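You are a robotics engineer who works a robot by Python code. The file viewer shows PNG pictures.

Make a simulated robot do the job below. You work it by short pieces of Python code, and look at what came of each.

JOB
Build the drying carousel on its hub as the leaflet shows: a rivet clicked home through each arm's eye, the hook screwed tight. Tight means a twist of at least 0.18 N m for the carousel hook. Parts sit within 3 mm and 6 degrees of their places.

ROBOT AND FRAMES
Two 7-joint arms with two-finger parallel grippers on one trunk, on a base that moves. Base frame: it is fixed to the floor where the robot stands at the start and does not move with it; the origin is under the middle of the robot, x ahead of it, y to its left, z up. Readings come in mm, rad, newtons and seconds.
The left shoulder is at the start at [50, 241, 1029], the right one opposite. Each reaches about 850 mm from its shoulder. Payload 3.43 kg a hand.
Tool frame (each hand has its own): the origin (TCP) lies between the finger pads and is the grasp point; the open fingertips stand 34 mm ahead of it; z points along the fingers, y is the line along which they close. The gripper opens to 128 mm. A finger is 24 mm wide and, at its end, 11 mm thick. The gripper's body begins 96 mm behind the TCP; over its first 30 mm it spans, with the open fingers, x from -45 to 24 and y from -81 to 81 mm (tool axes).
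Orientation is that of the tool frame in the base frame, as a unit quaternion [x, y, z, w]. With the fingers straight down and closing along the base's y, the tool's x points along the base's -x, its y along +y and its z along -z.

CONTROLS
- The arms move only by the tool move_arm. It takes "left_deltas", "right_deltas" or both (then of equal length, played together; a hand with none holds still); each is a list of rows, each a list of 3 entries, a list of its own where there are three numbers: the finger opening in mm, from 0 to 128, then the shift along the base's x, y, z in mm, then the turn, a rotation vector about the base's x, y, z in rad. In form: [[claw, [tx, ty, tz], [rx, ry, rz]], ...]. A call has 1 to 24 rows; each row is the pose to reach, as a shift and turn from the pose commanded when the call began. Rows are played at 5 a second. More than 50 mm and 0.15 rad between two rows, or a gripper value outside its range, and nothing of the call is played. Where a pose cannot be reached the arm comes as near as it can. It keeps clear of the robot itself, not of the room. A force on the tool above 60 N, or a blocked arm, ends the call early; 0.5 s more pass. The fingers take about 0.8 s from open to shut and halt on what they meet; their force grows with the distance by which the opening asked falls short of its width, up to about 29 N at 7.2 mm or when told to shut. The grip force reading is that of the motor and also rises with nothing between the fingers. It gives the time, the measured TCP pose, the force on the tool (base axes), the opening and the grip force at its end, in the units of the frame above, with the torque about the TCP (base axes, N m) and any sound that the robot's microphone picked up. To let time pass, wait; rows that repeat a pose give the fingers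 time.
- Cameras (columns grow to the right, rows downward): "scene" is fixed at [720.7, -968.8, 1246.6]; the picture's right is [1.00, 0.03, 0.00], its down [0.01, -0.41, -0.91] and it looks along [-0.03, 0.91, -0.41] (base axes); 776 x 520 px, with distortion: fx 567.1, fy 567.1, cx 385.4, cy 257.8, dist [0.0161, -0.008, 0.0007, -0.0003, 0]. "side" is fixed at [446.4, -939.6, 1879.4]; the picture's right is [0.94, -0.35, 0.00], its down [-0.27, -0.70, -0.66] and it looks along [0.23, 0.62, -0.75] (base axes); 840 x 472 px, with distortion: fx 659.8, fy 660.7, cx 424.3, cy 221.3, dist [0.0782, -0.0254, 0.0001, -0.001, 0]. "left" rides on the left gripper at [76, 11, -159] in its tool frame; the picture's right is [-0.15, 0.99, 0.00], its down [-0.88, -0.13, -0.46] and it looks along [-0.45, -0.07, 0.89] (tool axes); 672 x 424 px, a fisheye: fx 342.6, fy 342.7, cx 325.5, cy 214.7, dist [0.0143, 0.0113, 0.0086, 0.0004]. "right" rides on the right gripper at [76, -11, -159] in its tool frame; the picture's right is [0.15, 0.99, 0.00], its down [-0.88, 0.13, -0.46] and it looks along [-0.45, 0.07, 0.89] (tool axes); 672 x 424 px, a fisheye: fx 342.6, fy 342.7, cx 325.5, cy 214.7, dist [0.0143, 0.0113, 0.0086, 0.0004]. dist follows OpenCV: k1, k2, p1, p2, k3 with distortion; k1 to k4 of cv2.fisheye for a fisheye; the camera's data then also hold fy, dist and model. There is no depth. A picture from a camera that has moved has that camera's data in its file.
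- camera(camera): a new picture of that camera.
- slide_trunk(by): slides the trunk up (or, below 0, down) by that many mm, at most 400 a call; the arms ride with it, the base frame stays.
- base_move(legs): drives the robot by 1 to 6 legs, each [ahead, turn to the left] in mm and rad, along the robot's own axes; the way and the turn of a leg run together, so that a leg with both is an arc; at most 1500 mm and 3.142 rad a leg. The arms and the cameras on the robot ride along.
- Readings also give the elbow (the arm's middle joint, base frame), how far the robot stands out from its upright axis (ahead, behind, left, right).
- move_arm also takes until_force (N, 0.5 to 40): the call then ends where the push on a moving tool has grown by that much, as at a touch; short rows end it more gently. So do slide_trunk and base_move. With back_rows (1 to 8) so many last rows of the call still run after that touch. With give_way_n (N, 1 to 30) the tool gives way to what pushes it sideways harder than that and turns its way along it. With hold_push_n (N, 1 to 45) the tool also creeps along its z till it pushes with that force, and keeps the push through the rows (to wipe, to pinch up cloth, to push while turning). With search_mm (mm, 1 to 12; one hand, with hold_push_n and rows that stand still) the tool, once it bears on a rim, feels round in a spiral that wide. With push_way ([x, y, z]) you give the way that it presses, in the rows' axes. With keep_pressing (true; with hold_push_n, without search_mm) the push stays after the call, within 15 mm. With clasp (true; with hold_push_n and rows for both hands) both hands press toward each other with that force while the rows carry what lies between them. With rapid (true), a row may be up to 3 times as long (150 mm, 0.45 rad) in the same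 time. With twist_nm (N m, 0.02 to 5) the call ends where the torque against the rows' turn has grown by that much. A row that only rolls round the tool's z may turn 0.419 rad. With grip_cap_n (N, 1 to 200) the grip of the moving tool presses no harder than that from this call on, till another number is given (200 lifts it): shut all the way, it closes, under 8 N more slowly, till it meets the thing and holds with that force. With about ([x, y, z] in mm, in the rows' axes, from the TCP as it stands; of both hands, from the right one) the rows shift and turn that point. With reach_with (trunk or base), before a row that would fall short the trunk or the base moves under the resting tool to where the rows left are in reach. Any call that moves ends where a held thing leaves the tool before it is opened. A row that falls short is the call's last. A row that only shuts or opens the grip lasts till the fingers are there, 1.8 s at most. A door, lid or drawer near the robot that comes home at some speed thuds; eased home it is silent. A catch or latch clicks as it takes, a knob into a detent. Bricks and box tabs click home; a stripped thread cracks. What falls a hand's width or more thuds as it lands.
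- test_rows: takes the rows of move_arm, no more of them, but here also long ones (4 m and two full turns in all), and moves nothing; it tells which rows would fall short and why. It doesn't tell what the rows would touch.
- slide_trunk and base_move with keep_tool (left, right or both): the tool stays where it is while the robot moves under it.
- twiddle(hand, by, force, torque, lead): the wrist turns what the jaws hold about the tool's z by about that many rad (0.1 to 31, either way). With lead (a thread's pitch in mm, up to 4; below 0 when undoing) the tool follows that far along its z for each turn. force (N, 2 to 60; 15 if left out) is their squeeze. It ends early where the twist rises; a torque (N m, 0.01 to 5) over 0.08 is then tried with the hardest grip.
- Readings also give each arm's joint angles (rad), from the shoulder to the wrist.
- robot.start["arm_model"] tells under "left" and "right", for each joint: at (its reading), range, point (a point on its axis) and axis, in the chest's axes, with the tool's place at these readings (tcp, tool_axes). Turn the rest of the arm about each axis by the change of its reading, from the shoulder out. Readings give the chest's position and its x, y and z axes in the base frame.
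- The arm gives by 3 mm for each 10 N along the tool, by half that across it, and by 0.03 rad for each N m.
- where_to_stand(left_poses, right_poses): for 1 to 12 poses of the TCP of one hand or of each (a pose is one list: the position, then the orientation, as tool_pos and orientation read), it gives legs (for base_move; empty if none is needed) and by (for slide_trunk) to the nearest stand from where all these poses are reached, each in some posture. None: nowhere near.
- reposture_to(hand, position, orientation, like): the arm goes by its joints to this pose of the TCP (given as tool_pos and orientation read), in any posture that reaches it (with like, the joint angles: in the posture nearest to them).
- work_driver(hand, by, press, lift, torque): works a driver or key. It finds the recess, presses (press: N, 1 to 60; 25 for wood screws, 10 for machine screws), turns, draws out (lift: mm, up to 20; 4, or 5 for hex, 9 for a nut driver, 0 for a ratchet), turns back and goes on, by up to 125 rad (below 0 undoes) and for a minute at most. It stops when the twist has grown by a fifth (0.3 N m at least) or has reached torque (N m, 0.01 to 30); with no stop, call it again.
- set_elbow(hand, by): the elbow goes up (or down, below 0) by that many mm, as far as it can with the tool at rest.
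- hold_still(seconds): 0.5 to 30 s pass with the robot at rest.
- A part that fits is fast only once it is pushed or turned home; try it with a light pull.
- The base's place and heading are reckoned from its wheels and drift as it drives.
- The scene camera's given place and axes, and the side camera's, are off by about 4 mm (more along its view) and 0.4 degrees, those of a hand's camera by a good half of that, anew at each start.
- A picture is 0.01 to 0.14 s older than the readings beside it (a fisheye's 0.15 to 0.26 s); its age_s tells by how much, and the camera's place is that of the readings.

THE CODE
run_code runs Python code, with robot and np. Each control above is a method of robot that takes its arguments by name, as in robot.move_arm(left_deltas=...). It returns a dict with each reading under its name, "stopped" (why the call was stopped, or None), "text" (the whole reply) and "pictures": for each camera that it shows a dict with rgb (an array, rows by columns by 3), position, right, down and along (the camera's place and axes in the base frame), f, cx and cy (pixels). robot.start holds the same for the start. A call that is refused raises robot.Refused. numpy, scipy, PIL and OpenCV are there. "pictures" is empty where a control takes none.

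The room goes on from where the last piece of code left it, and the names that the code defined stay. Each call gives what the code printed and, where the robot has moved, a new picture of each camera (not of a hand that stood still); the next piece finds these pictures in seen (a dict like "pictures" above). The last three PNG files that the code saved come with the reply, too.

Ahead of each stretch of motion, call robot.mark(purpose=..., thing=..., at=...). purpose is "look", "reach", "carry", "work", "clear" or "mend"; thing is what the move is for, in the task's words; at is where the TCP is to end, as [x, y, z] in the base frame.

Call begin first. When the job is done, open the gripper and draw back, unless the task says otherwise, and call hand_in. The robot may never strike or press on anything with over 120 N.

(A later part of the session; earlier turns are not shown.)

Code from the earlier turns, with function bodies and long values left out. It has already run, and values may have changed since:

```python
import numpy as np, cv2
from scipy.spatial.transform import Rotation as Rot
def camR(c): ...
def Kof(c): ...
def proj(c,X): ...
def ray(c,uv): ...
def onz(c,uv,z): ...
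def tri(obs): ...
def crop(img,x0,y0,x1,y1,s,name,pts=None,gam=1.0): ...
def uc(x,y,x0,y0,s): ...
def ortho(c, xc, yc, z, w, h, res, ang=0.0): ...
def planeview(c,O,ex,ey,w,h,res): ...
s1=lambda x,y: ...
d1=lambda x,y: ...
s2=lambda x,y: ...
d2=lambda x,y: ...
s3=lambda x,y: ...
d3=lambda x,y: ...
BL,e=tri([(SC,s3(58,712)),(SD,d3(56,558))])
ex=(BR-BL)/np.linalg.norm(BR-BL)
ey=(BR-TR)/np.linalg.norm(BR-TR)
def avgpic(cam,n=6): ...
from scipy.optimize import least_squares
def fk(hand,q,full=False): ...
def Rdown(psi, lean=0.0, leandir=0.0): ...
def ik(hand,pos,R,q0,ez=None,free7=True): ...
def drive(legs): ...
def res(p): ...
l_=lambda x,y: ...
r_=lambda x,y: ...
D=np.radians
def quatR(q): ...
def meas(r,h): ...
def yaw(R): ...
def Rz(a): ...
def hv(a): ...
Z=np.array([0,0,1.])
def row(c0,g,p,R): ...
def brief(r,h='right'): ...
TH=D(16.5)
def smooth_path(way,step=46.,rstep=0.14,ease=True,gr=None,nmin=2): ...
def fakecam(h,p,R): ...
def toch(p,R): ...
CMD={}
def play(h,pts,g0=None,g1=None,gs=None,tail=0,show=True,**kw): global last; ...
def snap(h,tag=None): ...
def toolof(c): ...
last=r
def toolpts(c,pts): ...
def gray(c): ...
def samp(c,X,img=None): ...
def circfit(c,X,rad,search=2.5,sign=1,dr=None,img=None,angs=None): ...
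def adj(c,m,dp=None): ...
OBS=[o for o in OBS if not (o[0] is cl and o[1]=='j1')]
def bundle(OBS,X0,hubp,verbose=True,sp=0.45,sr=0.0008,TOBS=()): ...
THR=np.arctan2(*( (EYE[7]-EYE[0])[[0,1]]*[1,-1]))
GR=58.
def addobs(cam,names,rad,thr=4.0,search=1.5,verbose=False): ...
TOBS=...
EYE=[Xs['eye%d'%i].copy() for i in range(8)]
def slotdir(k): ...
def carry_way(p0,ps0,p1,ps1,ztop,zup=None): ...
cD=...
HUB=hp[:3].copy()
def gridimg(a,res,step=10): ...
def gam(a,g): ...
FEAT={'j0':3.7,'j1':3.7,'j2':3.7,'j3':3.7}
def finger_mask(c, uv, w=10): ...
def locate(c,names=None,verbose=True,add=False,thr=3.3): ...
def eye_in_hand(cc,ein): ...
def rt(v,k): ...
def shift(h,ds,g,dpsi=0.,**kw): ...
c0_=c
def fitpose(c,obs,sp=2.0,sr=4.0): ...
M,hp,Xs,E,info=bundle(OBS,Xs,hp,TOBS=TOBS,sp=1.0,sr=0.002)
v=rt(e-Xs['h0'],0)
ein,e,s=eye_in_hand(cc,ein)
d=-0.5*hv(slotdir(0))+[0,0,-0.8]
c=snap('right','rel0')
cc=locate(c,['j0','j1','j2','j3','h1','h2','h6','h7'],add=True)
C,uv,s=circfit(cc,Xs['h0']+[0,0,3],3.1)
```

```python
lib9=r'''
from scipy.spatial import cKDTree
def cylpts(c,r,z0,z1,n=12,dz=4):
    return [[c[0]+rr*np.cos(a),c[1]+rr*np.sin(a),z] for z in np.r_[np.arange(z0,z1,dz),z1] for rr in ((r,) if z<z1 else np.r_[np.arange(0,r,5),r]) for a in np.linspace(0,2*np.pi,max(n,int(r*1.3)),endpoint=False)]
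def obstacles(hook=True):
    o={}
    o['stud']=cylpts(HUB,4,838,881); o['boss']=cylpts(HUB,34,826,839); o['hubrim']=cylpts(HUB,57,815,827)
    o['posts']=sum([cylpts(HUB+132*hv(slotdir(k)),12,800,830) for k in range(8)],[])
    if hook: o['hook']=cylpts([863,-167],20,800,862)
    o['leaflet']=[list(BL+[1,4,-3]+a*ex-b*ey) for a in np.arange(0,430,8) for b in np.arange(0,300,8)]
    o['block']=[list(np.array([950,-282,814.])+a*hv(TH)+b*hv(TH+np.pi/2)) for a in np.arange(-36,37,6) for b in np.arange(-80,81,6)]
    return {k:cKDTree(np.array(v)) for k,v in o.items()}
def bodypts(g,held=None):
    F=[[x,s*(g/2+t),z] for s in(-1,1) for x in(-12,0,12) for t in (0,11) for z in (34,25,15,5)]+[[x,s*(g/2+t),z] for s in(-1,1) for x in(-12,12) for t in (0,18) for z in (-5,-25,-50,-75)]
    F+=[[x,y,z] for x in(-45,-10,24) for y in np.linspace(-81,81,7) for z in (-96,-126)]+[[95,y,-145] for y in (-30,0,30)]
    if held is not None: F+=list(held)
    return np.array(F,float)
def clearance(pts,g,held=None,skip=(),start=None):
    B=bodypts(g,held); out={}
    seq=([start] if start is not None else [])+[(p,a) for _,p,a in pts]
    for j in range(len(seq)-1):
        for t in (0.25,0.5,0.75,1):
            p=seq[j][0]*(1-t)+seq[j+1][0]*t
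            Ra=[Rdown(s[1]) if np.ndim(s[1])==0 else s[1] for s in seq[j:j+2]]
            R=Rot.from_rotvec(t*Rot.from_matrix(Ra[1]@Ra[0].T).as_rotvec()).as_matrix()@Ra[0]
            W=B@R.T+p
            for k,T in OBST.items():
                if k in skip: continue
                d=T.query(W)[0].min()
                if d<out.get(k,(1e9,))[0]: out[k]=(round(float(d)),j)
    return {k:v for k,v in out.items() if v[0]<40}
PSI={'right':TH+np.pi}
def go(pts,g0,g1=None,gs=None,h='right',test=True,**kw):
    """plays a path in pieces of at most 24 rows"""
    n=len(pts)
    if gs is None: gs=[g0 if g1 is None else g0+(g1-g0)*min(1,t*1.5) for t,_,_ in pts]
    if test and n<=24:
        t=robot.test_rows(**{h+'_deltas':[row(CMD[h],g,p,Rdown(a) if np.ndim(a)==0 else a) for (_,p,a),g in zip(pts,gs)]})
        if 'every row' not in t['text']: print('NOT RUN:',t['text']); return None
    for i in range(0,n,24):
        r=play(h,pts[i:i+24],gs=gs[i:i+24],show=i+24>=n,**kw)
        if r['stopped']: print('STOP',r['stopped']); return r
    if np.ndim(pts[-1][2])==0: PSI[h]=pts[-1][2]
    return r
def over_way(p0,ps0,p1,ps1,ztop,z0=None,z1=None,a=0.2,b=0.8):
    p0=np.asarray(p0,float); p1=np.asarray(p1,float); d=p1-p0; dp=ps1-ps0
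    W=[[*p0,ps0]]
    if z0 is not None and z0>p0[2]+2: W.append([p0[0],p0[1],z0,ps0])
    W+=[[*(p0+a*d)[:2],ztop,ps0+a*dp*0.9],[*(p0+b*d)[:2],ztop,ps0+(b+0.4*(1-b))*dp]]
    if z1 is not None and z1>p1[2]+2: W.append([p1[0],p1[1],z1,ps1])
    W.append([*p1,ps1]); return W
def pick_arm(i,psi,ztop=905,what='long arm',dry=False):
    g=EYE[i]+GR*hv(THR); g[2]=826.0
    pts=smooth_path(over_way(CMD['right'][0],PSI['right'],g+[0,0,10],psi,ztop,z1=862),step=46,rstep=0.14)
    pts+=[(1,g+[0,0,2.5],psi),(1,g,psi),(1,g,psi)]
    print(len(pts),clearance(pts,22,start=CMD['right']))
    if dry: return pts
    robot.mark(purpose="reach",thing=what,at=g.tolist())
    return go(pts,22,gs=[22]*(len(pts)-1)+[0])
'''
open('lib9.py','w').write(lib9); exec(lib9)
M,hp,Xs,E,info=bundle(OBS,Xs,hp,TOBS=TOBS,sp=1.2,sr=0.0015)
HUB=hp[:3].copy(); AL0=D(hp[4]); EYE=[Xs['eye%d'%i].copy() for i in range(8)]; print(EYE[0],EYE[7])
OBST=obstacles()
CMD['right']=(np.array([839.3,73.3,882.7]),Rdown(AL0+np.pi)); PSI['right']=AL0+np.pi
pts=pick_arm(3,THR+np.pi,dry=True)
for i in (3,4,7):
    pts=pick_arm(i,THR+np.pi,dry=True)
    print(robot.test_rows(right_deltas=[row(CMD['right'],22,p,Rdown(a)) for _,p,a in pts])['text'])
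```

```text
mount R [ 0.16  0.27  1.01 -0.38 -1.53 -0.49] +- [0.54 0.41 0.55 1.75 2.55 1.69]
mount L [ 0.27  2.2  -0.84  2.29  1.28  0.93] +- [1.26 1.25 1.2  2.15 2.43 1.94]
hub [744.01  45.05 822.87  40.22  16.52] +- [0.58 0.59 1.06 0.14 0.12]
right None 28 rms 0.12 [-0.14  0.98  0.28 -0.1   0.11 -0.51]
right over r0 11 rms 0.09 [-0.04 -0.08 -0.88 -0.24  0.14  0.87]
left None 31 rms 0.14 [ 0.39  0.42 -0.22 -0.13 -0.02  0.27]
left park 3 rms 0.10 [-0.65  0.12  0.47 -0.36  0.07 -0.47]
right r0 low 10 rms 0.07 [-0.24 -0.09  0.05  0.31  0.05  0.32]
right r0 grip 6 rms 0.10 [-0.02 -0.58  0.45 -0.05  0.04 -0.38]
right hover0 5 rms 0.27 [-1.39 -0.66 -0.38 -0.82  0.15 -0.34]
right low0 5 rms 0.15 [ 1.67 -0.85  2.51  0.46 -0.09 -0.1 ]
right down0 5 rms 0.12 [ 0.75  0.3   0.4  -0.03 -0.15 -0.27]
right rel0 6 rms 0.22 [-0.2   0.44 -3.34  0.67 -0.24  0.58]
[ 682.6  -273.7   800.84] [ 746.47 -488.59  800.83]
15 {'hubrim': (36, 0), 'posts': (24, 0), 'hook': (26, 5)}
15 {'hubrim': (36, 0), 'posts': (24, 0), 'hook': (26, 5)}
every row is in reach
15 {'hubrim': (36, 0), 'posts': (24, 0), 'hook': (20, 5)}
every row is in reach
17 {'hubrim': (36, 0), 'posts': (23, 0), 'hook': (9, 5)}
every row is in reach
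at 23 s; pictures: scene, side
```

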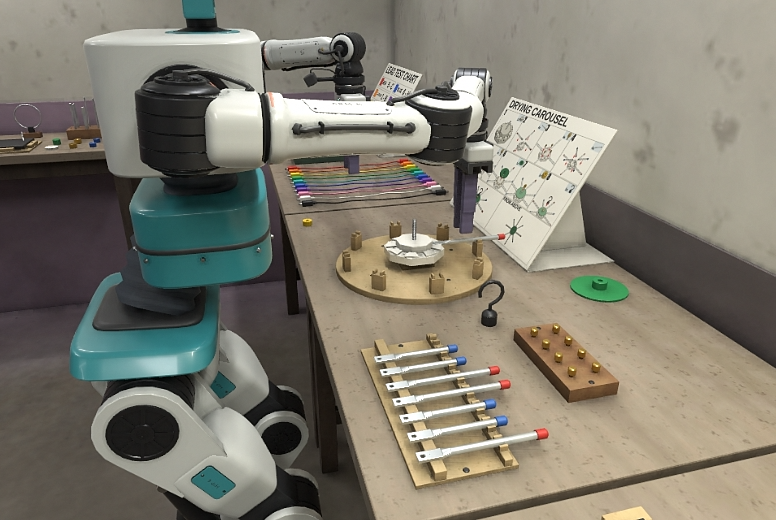

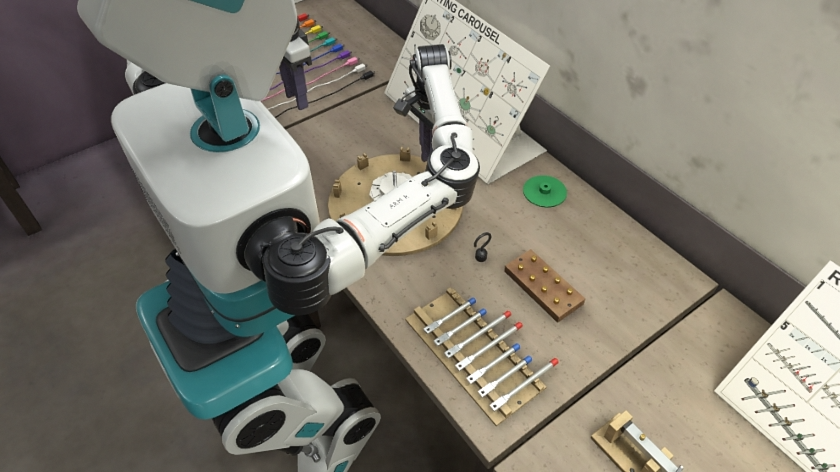

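```python
def pick_arm(i,psi,ztop=908,what='long arm',dry=False):
    g=EYE[i]+GR*hv(THR); g[2]=826.0
    W=over_way(CMD['right'][0],PSI['right'],g+[0,0,34],psi,ztop,a=0.2,b=0.82)
    pts=smooth_path(W,step=46,rstep=0.14)
    pts+=[(1,g+[0,0,dz],psi) for dz in (18,6,0,0)]
    print(len(pts),clearance(pts,22,start=CMD['right']))
    if dry: return pts
    robot.mark(purpose="reach",thing=what,at=g.tolist())
    return go(pts,22,gs=[22]*(len(pts)-1)+[0])
RACK=set(range(1,8))
def at_grip(i):
    c=snap('right','grip%d'%i); RACK.discard(i)
    for j in range(8): FEAT['eye%d'%j]=3.05
    FEAT['ascr0']=3.7
    cc=locate(c,['eye%d'%j for j in RACK]+['ascr0'],add=False)
    C,uv,s=circfit(cc,EYE[i],3.1,search=3)
    ein=cc['tR'].T@(C-cc['tp']); print('eye',C-EYE[i],'in hand',ein,round(s,1)); return ein,c
r=pick_arm(3,THR+np.pi)
ein,c=at_grip(3)
```

```text
15 {'hubrim': (37, 0), 'posts': (24, 0), 'hook': (27, 5)}
t 26.7 right pos [ 762.4 -349.3  826.2] yaw -163.56 z [-0.002, -0.0, -1.0] F [0.8, 0.4, 1.3] T [0.01, -0.02, 0.01] w 7.4 gf 29.3 q [1.187, 1.384, -1.415, 2.286, -1.768, 1.449, -2.25] chest [368.8, -127.5, 1128.8] stopped None
   >> right joints allow a turn about the tool's z of: [5.236, -0.698]
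locate dp [ 0.21  0.28  0.01 -0.02  0.02  0.43] tp [ 762.09 -350.29  826.12] yaw -163.66 eye1:0.1 eye2:0.1 eye4:0.1 eye5:0.1 eye6:0.3 eye7:0.0 ascr0:0.3
eye [0.15 0.33 0.  ] in hand [54.11 -0.04 25.3 ] 7.3
at 27 s; pictures: scene, right, side
```

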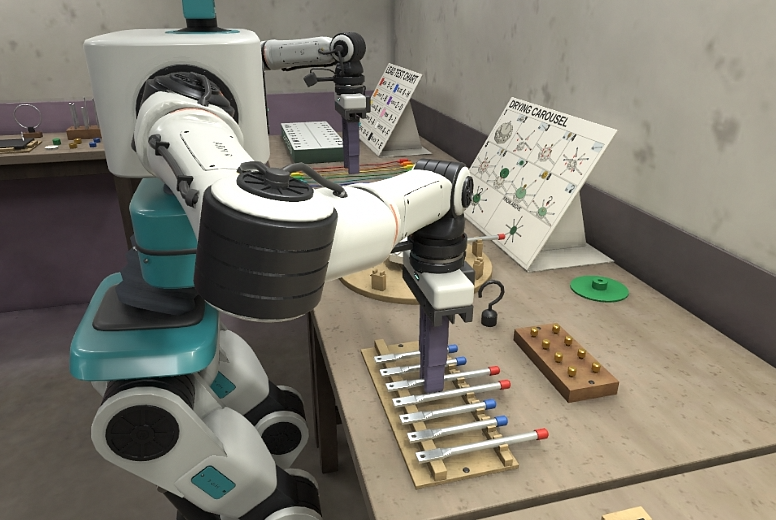

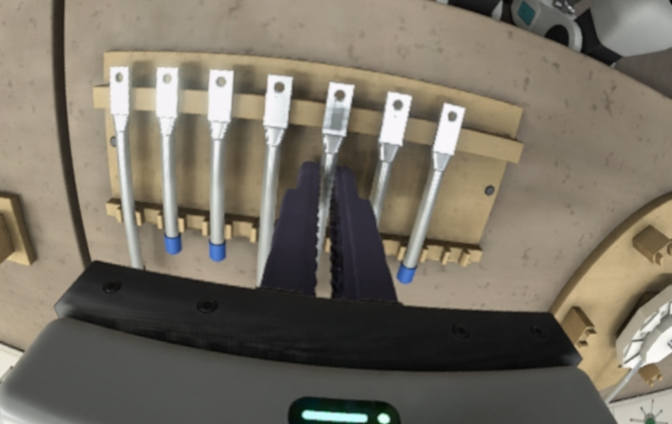

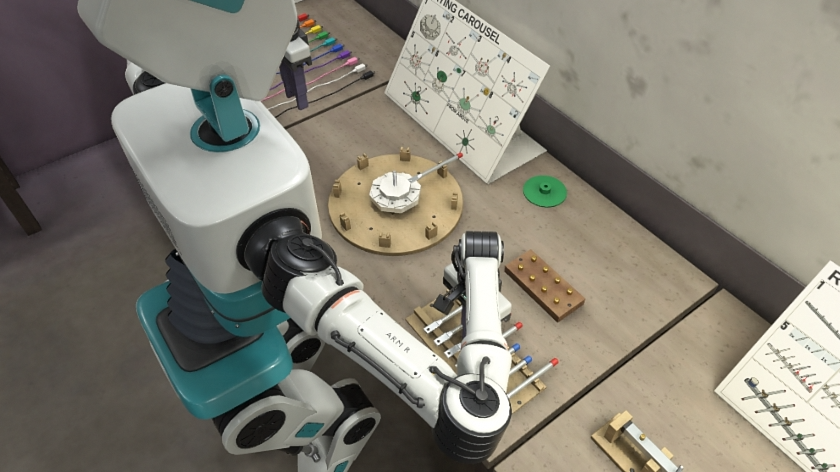

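```python
lib10=r'''
def play(h,pts,g0=None,g1=None,gs=None,tail=0,show=True,**kw):
    global last
    rows=[]; R0=CMD[h][1]
    for i,(t,p,a) in enumerate(pts):
        R=Rdown(a) if np.ndim(a)==0 else a
        g=gs[i] if gs is not None else (g0 if g1 is None else g0+(g1-g0)*min(1,t*1.4))
        rows.append(row(CMD[h],g,p,R))
    rows+= [rows[-1]]*tail
    r=robot.move_arm(**{h+'_deltas':rows},**kw)
    last=r
    if r['stopped'] is None and not any(k in kw for k in ('hold_push_n','give_way_n')): CMD[h]=(np.array(pts[-1][1],float),R)
    else:
        pm,Rm=meas(r,h)
        CMD[h]=(pm,R if np.linalg.norm(rows[-1][2])<0.02 and 'give_way_n' not in kw else Rm)
    if show: brief(r,h)
    return r
def sync(cc):
    h=cc['hand']; CMD[h]=(cc['tp'].copy(),CMD[h][1])
def brief(r,h='right'):
    p,R=meas(r,h)
    print('t',r['time_s'],h[0],p,'yaw %.1f'%np.degrees(yaw(R)),'z',np.round(R[:2,2],3).tolist(),'F',r[h+'_wrist_force'],'T',r[h+'_torque'],'w',r[h+'_grip_width'],'gf',r[h+'_gripper_force'],'q',np.round(r[h+'_joint angles'],2).tolist(),'chz',r['chest position'][2])
    known=('time_s','left_','right_','trunk travel','robot x','stands out','chest ','right joints allow','left joints allow')
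    for l in r['text'].split('\n'):
        if not l.startswith(known): print('   >>',l)
FILLED={0}
def hubnames(k=None): return ['j0','j1','j2','j3']+['h%d'%j for j in range(8) if j not in FILLED and j!=k]
def armpts(ein,L):
    sgn=-np.sign(ein[0])
    return [[ein[0]+sgn*s,y,ein[2]+(3 if s<30 else 6.5)] for s in np.r_[np.arange(-7,L,8),L] for y in (-5,5)]
def carry_arm(k,psi,ein,L=149,ztop=912,what='long arm',dry=False,a=0.22,b=0.8):
    tgt=Xs['h%d'%k]+[0,0,18]+3.5*hv(slotdir(k))-Rdown(psi)@ein
    p0=CMD['right'][0]
    W=over_way(p0,PSI['right'],tgt,psi,ztop,z0=p0[2]+32,a=a,b=b)
    pts=smooth_path(W,step=46,rstep=0.143)
    print(len(pts),clearance(pts,8,armpts(ein,L),start=CMD['right']))
    if dry: return pts
    robot.mark(purpose="carry",thing=what,at=(tgt-[0,0,14]-3.5*hv(slotdir(k))).tolist())
    return go(pts,0)
def look_arm(k,ein,tag='',add=True,pic=None):
    c=snap('right','arm%d %s'%(k,tag)); cc=locate(c,hubnames(k),add=add); sync(cc)
    e2,e,s=eye_in_hand(cc,ein); v=rt(e-Xs['h%d'%k],k)
    dy=(slotdir(k)+(np.pi if ein[0]>0 else 0)-yaw(cc['tR'])+np.pi)%(2*np.pi)-np.pi
    print('in hand',e2,'eye-hole (radial,across,up)',v,'score %.1f'%s,'yaw err %.2f'%np.degrees(dy))
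    if pic: crop(c['rgb'],260,0,420,160,6,pic,None,gam=1.5)
    return e2,v,cc
def unrt(v,k): return v[0]*hv(slotdir(k))+v[1]*hv(slotdir(k)+np.pi/2)+v[2]*Z
'''
open('lib10.py','w').write(lib10); exec(lib10)
CMD['right']=(np.array([762.1,-350.3,826.1]),CMD['right'][1])
pts=carry_arm(6,AL0+np.pi/2,ein,dry=True)
r=carry_arm(6,AL0+np.pi/2,ein)
ein,v,cc=look_arm(6,ein,'hover',pic='a.png')
```

```text
14 {'stud': (33, 13), 'boss': (3, 13), 'hubrim': (11, 13), 'posts': (4, 13), 'hook': (32, 12)}
14 {'stud': (33, 13), 'boss': (3, 13), 'hubrim': (11, 13), 'posts': (4, 13), 'hook': (32, 12)}
t 30.1 r [772.9 -46.2 868.2] yaw 106.4 z [0.001, 0.002] F [-1.0, -0.5, 0.5] T [0.0, -0.06, -0.01] w 7.4 gf 28.5 q [1.38, 0.33, -1.44, 1.77, -1.74, 1.67, -0.17] chz 1130.9
locate dp [ 0.43 -0.43  0.66  0.14  0.03  0.71] tp [772.8  -47.58 869.31] yaw 106.42 j1:0.4 j2:0.1 h4:0.5 h7:0.4
in hand [54.32  0.01 25.3 ] eye-hole (radial,across,up) [ 2.45  1.47 21.15] score 6.9 yaw err 0.10
at 30 s; pictures: scene, right, side, a.png
```

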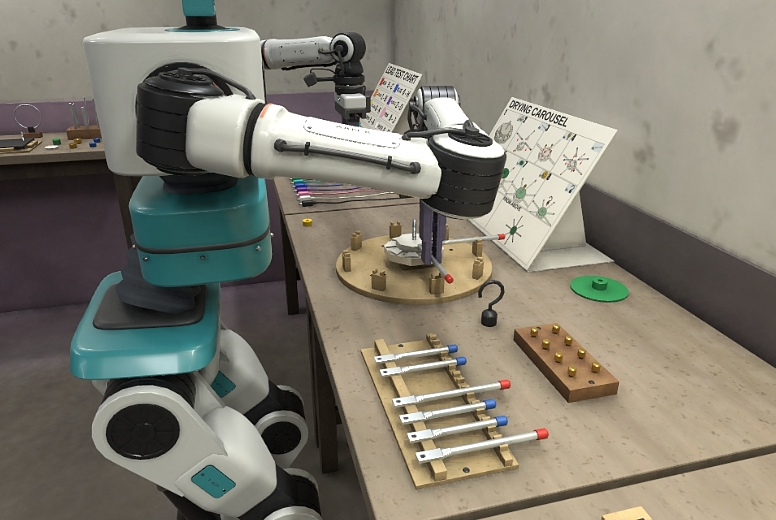

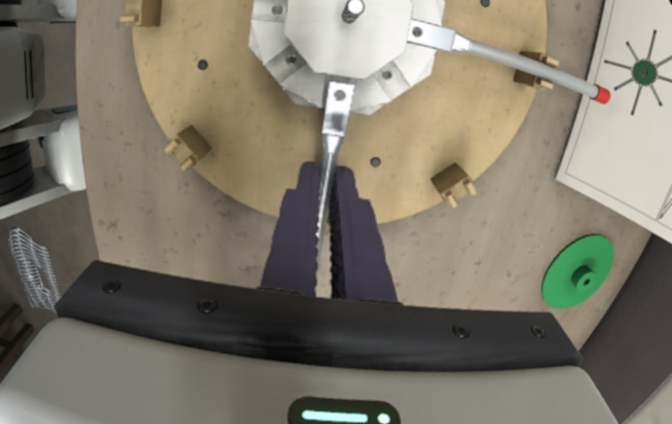

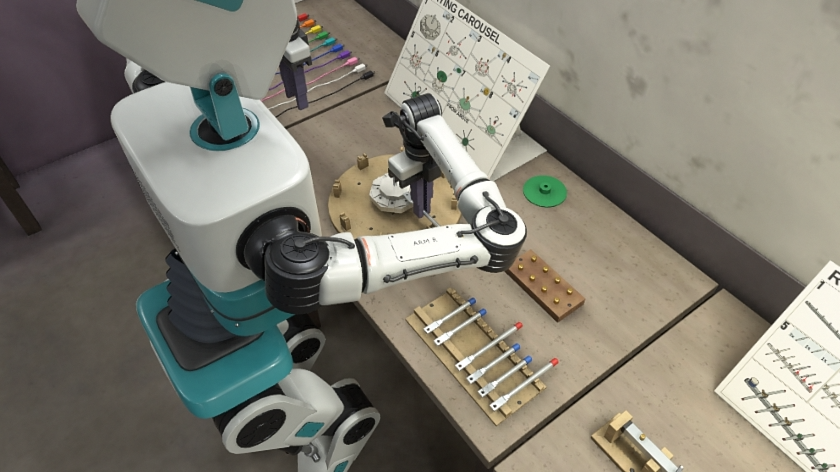

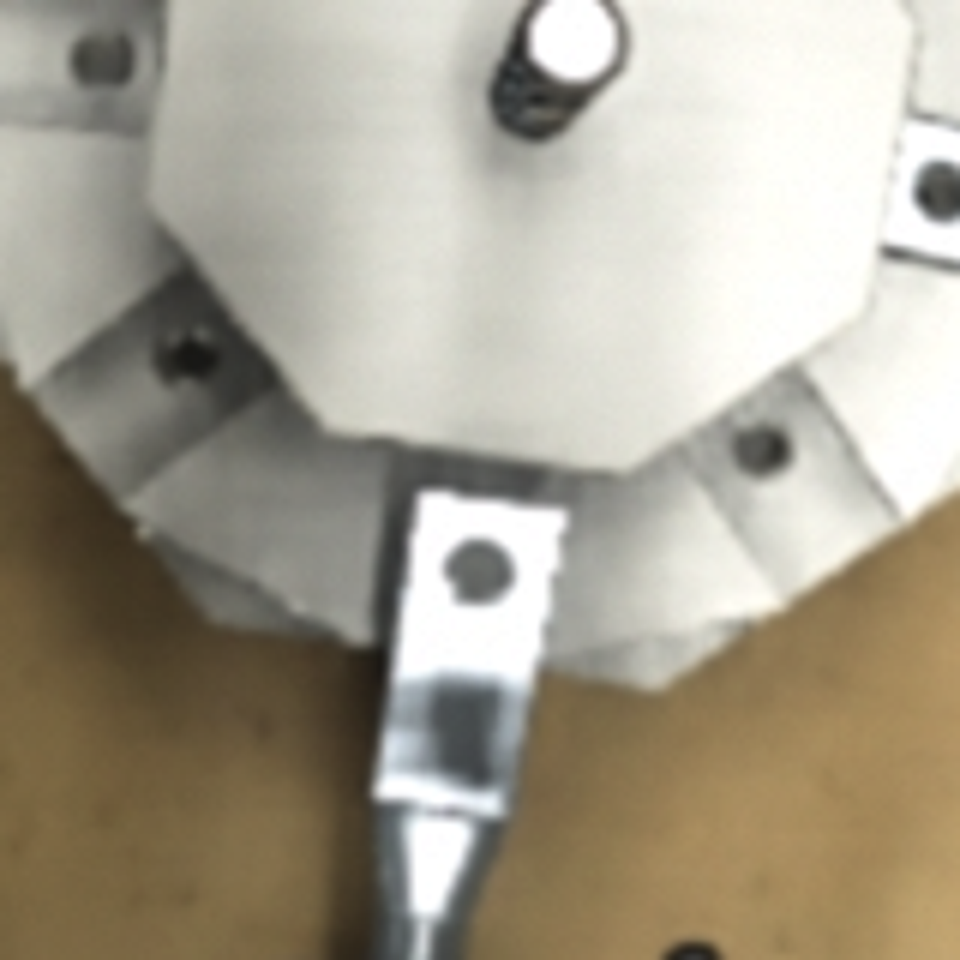

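```python
def lower_arm(k,ein,v):
    d=unrt(np.array([0.7,0,10.0])-v,k)
    r=shift('right',[d*[0.8,0.8,0.35],d*[1,1,0.8],d],0,show=False)
    ein,v,cc=look_arm(k,ein,'low')
    d=unrt(np.array([0.25-v[0],-v[1],0]),k); dz=v[2]-1.5
    r=shift('right',[d+[0,0,-dz*f] for f in (0.25,0.5,0.75,1.0)],0,until_force=2.5)
    ein,v,cc=look_arm(k,ein,'down',pic='a.png')
    return ein,v,cc
ein,v,cc=lower_arm(6,ein,v)
```

```text
locate dp [ 0.6  -1.87  1.13  0.08 -0.06 -0.3 ] tp [771.69 -47.37 857.92] yaw 106.51 j1:0.1 j2:0.2 h4:0.2 h7:0.3
in hand [54.34  0.01 25.3 ] eye-hole (radial,across,up) [1.93 0.36 9.71] score 6.9 yaw err 0.01
t 32.2 r [770.1 -44.2 851.7] yaw 106.5 z [0.004, -0.001] F [-0.3, -0.5, 0.4] T [0.0, 0.03, 0.05] w 7.4 gf 28.7 q [1.36, 0.32, -1.47, 1.76, -1.77, 1.64, -0.17] chz 1130.8
   >> stopped in row 4 (right hand): the force on the tool changed by as much as was asked; the commanded pose now lies on the row's line, as far along as the tool got
locate dp [ 1.34 -1.78 -0.83  0.05 -0.08 -0.08] tp [770.6  -45.52 851.84] yaw 106.58 j1:0.1 j2:0.3 h4:0.2 h7:0.0
in hand [54.36  0.01 25.3 ] eye-hole (radial,across,up) [-0.14 -0.22  3.57] score 7.1 yaw err -0.07
at 32 s; pictures: scene, right, side, a.png
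```

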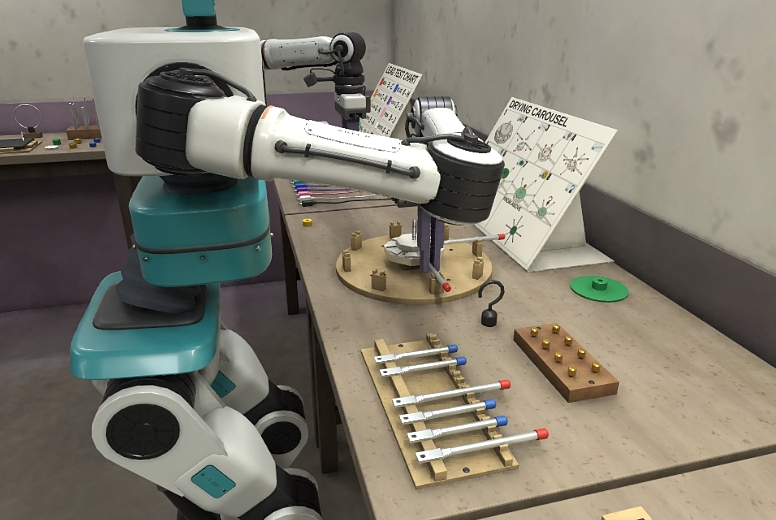

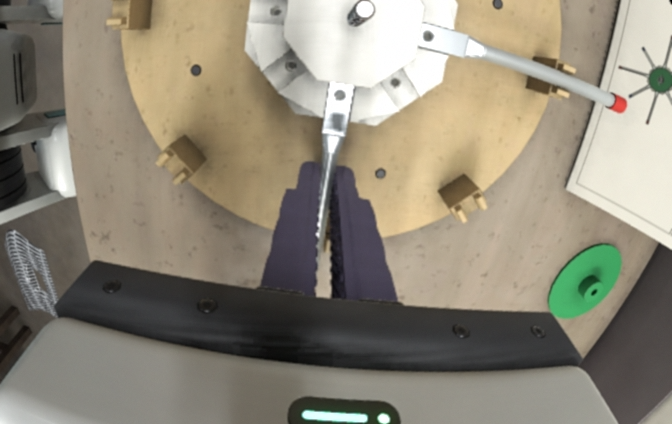

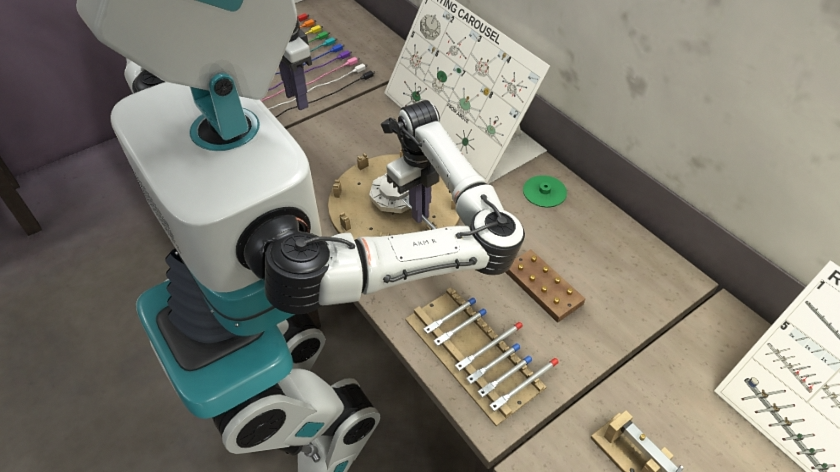

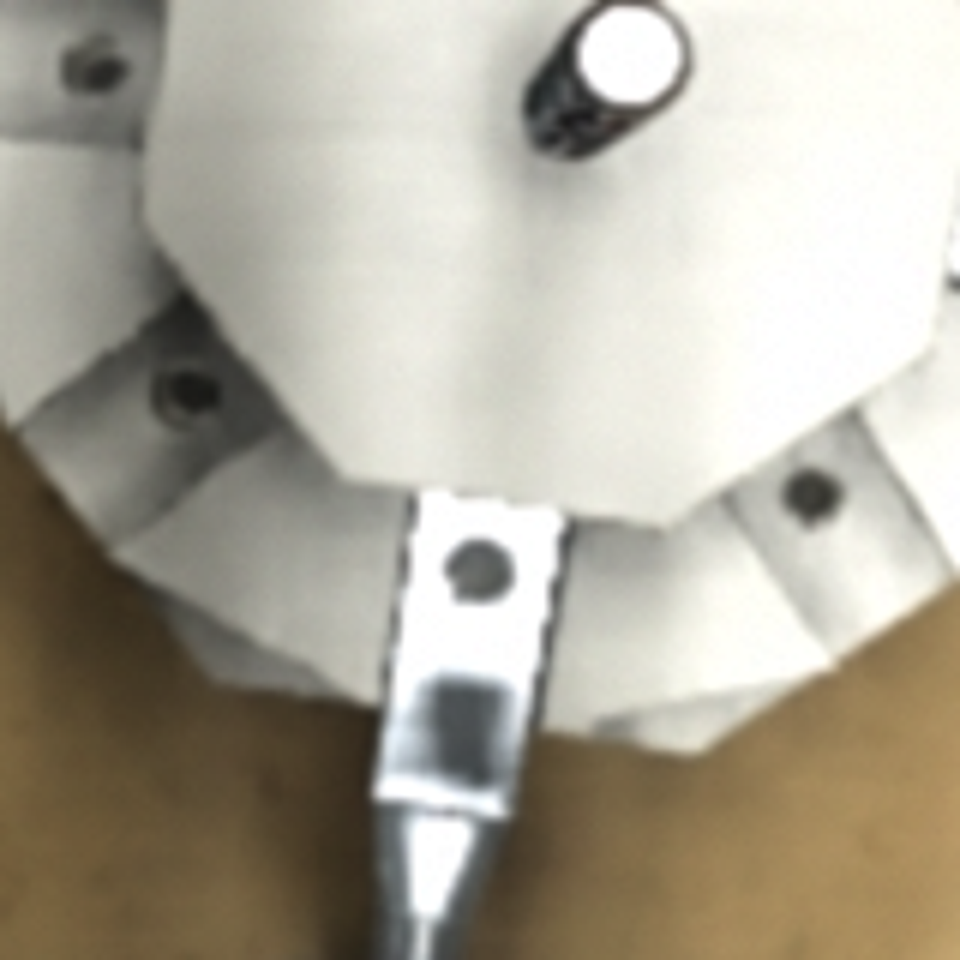

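```python
def release_arm(k,v,what='long arm'):
    d=unrt(np.array([-v[0] if abs(v[0])>0.35 else 0,0,-0.6]),k)
    robot.mark(purpose="clear",thing=what,at=(CMD['right'][0]+[0,0,32]).tolist())
    r=shift('right',[d,d,d,d+[0,0,13],d+[0,0,32]],[0,22,22,22,22],show=False)
    FILLED.add(k)
    c=snap('right','rel%d'%k); cc=locate(c,hubnames(k),add=True); sync(cc)
    C,uv,s=circfit(cc,Xs['h%d'%k]+[0,0,3],3.1); print('eye-hole',rt(C-Xs['h%d'%k],k),round(s,1))
    crop(c['rgb'],260,0,420,160,5,'b.png',None,gam=1.5)
    return rt(C-Xs['h%d'%k],k)
w=release_arm(6,v)
if np.hypot(*w[:2])<1.0:
    r=pick_arm(4,THR+np.pi)
    ein,c=at_grip(4)
```

```text
locate dp [-0.13 -1.66 -4.53 -0.15  0.23  0.37] tp [770.18 -46.03 879.76] yaw 106.49 j0:0.5 j1:0.3 j2:0.1 h4:0.1 h7:0.2
eye-hole [-0.07 -0.11  3.  ] 6.7
17 {'hubrim': (37, 0), 'posts': (21, 0)}
t 38.2 r [ 776.3 -379.7  829.1] yaw -163.7 z [-0.005, 0.003] F [-0.5, -0.3, -0.5] T [0.03, -0.01, 0.04] w 7.7 gf 29.2 q [1.16, 1.46, -1.38, 2.23, -1.74, 1.42, -2.37] chz 1130.9
locate dp [-0.03 -0.27  0.27  0.08  0.04  0.24] tp [ 775.24 -380.01  828.9 ] yaw -163.89 eye1:0.2 eye2:0.1 eye5:0.1 eye6:0.2 eye7:0.1 ascr0:0.2
eye [0.08 0.31 0.  ] in hand [58.17 -0.1  28.37] 7.4
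at 38 s; pictures: scene, right, side, b.png
```

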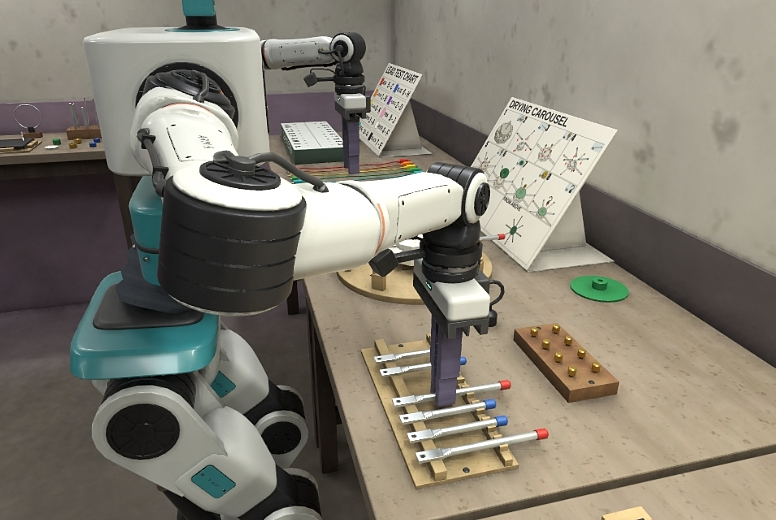

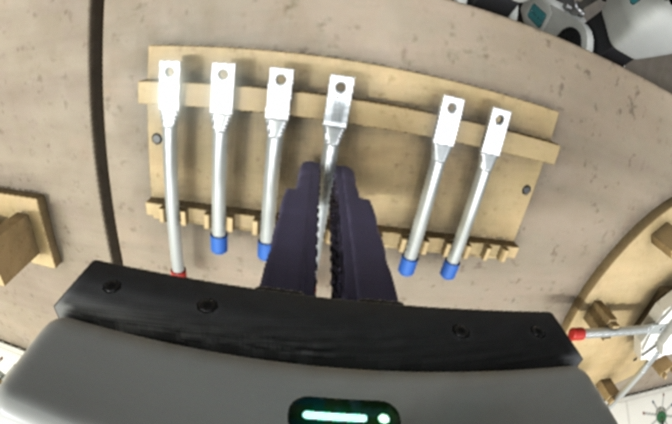

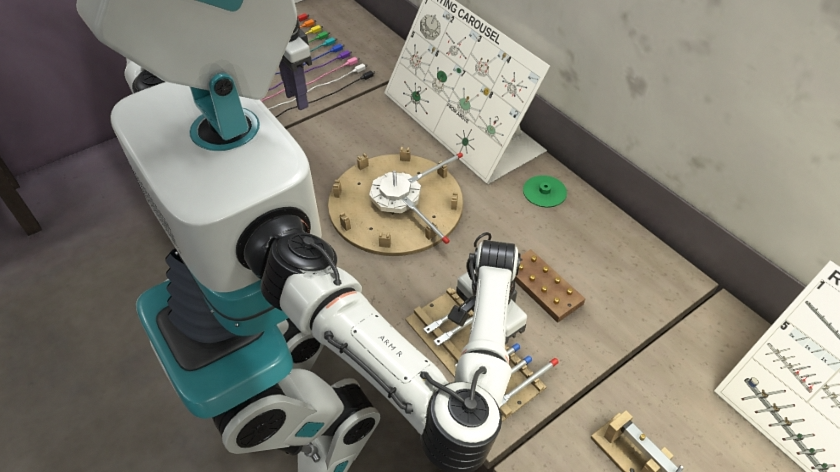

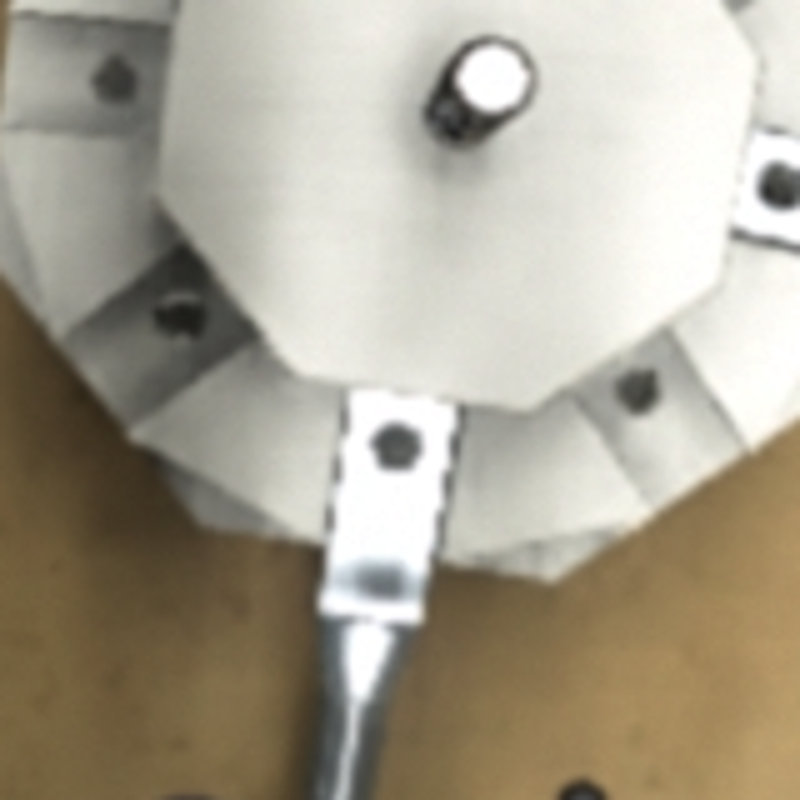

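```python
def carry_arm(k,psi,ein,L=149,ztop=912,what='long arm',dry=False,a=0.22,b=0.8,W=None):
    tgt=Xs['h%d'%k]+[0,0,18]+3.5*hv(slotdir(k))-Rdown(psi)@ein
    p0=CMD['right'][0]
    W=W(p0,tgt) if W else over_way(p0,PSI['right'],tgt,psi,ztop,z0=p0[2]+32,a=a,b=b)
    big=abs(psi-PSI['right'])>2.0
    pts=smooth_path(W,step=46,rstep=0.2 if big else 0.143)
    pts=[(t,p+[0,0,0.8*(j==len(pts)-1)],q) for j,(t,p,q) in enumerate(pts)]+[(1,tgt,psi)]
    print(len(pts),clearance(pts,8,armpts(ein,L),start=CMD['right']))
    if dry: return pts
    robot.mark(purpose="carry",thing=what,at=(tgt-[0,0,14]-3.5*hv(slotdir(k))).tolist())
    return go(pts,0,**({'rapid':True} if big else {}))
CMD['right']=(np.array([775.4,-380.0,828.9]),CMD['right'][1])
pts=carry_arm(4,AL0,ein,dry=True)
for t,p,a in pts: print(p.round(),round(np.degrees(a)),(p+Rdown(a)@[-91,0,30]).round())
print(robot.test_rows(right_deltas=[row(CMD['right'],0,p,Rdown(a)) for _,p,a in pts])['text'])
print([row(CMD['right'],0,p,Rdown(a))[2] for _,p,a in pts][-3:])
```

```text
19 {'stud': (33, 17), 'boss': (3, 17), 'hubrim': (11, 18), 'posts': (4, 18)}
[ 775. -380.  854.] 196 [ 863. -354.  824.]
[ 769. -360.  889.] 189 [ 859. -347.  859.]
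[ 760. -332.  903.] 177 [ 851. -336.  873.]
[ 751. -305.  911.] 166 [ 839. -327.  881.]
[ 743. -280.  912.] 155 [ 825. -319.  882.]
[ 736. -258.  912.] 143 [ 809. -312.  882.]
[ 729. -238.  912.] 132 [ 790. -306.  882.]
[ 723. -219.  912.] 121 [ 770. -298.  882.]
[ 717. -201.  912.] 109 [ 747. -287.  882.]
[ 711. -183.  912.] 98 [ 724. -273.  882.]
[ 705. -165.  912.] 87 [ 700. -256.  882.]
[ 699. -145.  912.] 75 [ 676. -233.  882.]
[ 692. -124.  912.] 64 [ 652. -205.  882.]
[684. -99. 912.] 53 [ 629. -172.  882.]
[675. -72. 912.] 41 [ 607. -132.  882.]
[664. -38. 903.] 30 [585. -83. 873.]
[652.  -1. 880.] 21 [567. -33. 850.]
[646.  16. 870.] 17 [559. -10. 840.]
[646.  16. 869.] 17 [559. -10. 839.]
every row is in reach
[[-0.0, -0.0, -3.067699509376307], [-0.0, -0.0, -3.140089472576696], [-0.0, -0.0, -3.140089472576696]]
at 38 s; pictures: scene, side
```

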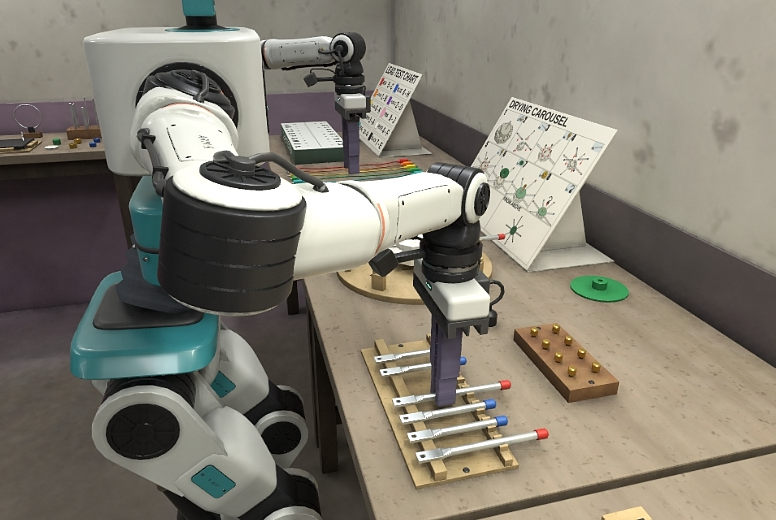

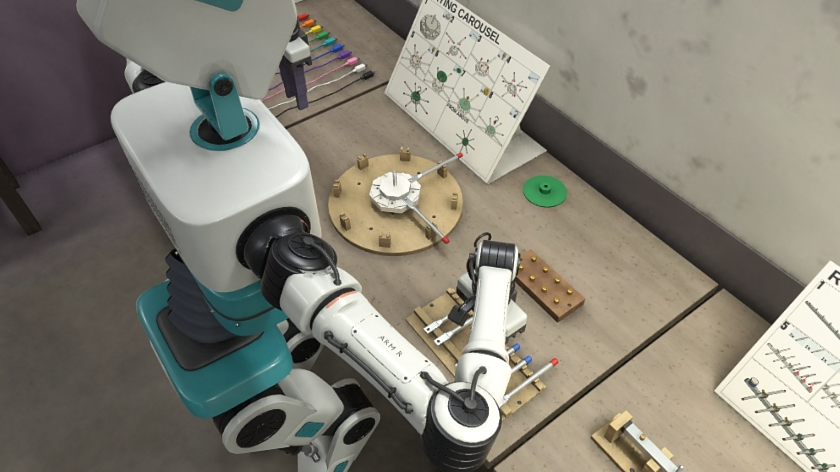

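```python
def lower_arm(k,ein,v):
    d=unrt(np.array([0.6,0,9.0])-v,k)
    r=shift('right',[d*[0.9,0.9,0.5],d*[1,1,0.93],d],0,show=False)
    ein,v,cc=look_arm(k,ein,'low')
    d=unrt(np.array([0.2-v[0],-v[1],0]),k); dz=v[2]-1.0
    r=shift('right',[d+[0,0,-dz*f] for f in (0.25,0.5,0.75,1.0)],0,until_force=2.5)
    ein,v,cc=look_arm(k,ein,'down',pic='a.png')
    return ein,v,cc
r=carry_arm(4,AL0,ein)
ein,v,cc=look_arm(4,ein,'hover')
if abs(v[1])<5 and -1<v[0]<9 and cc['n']>=3: ein,v,cc=lower_arm(4,ein,v)
```

```text
19 {'stud': (33, 17), 'boss': (3, 17), 'hubrim': (11, 18), 'posts': (4, 18)}
t 42.3 r [646.6  16.9 868.7] yaw 16.3 z [0.001, 0.004] F [0.4, -0.1, 0.2] T [0.04, -0.05, 0.01] w 7.7 gf 29.1 q [1.38, 0.03, -1.5, 1.85, -1.74, 1.69, 1.79] chz 1130.0
locate dp [ 0.04 -0.9   0.58 -0.27  0.07  0.26] tp [646.39  16.45 869.94] yaw 16.26 j2:0.4 j3:0.3 h3:0.2 h5:0.1
in hand [58.37  0.11 28.37] eye-hole (radial,across,up) [ 3.03 -0.09 18.91] score 7.5 yaw err 0.26
locate dp [ 0.03 -1.49  1.17  0.17 -0.03 -0.33] tp [648.09  16.38 861.67] yaw 16.35 j2:0.2 j3:0.3 h3:0.1 h5:0.3
in hand [58.33  0.1  28.37] eye-hole (radial,across,up) [ 1.42  0.38 10.72] score 7.5 yaw err 0.16
t 44.4 r [649.7  17.6 854.3] yaw 16.3 z [-0.001, 0.004] F [-0.6, 0.8, 0.4] T [0.03, 0.08, -0.01] w 7.7 gf 28.5 q [1.36, 0.04, -1.52, 1.84, -1.77, 1.66, 1.77] chz 1130.0
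   >> stopped in row 4 (right hand): the force on the tool changed by as much as was asked; the commanded pose now lies on the row's line, as far along as the tool got
locate dp [ 0.12 -1.68  0.25  0.3   0.02  0.08] tp [649.55  17.09 854.76] yaw 16.34 j2:0.2 j3:0.6 h3:0.5 h5:0.3
in hand [58.39  0.13 28.37] eye-hole (radial,across,up) [-0.23  0.16  3.8 ] score 7.1 yaw err 0.17
at 44 s; pictures: scene, right, side, a.png
```

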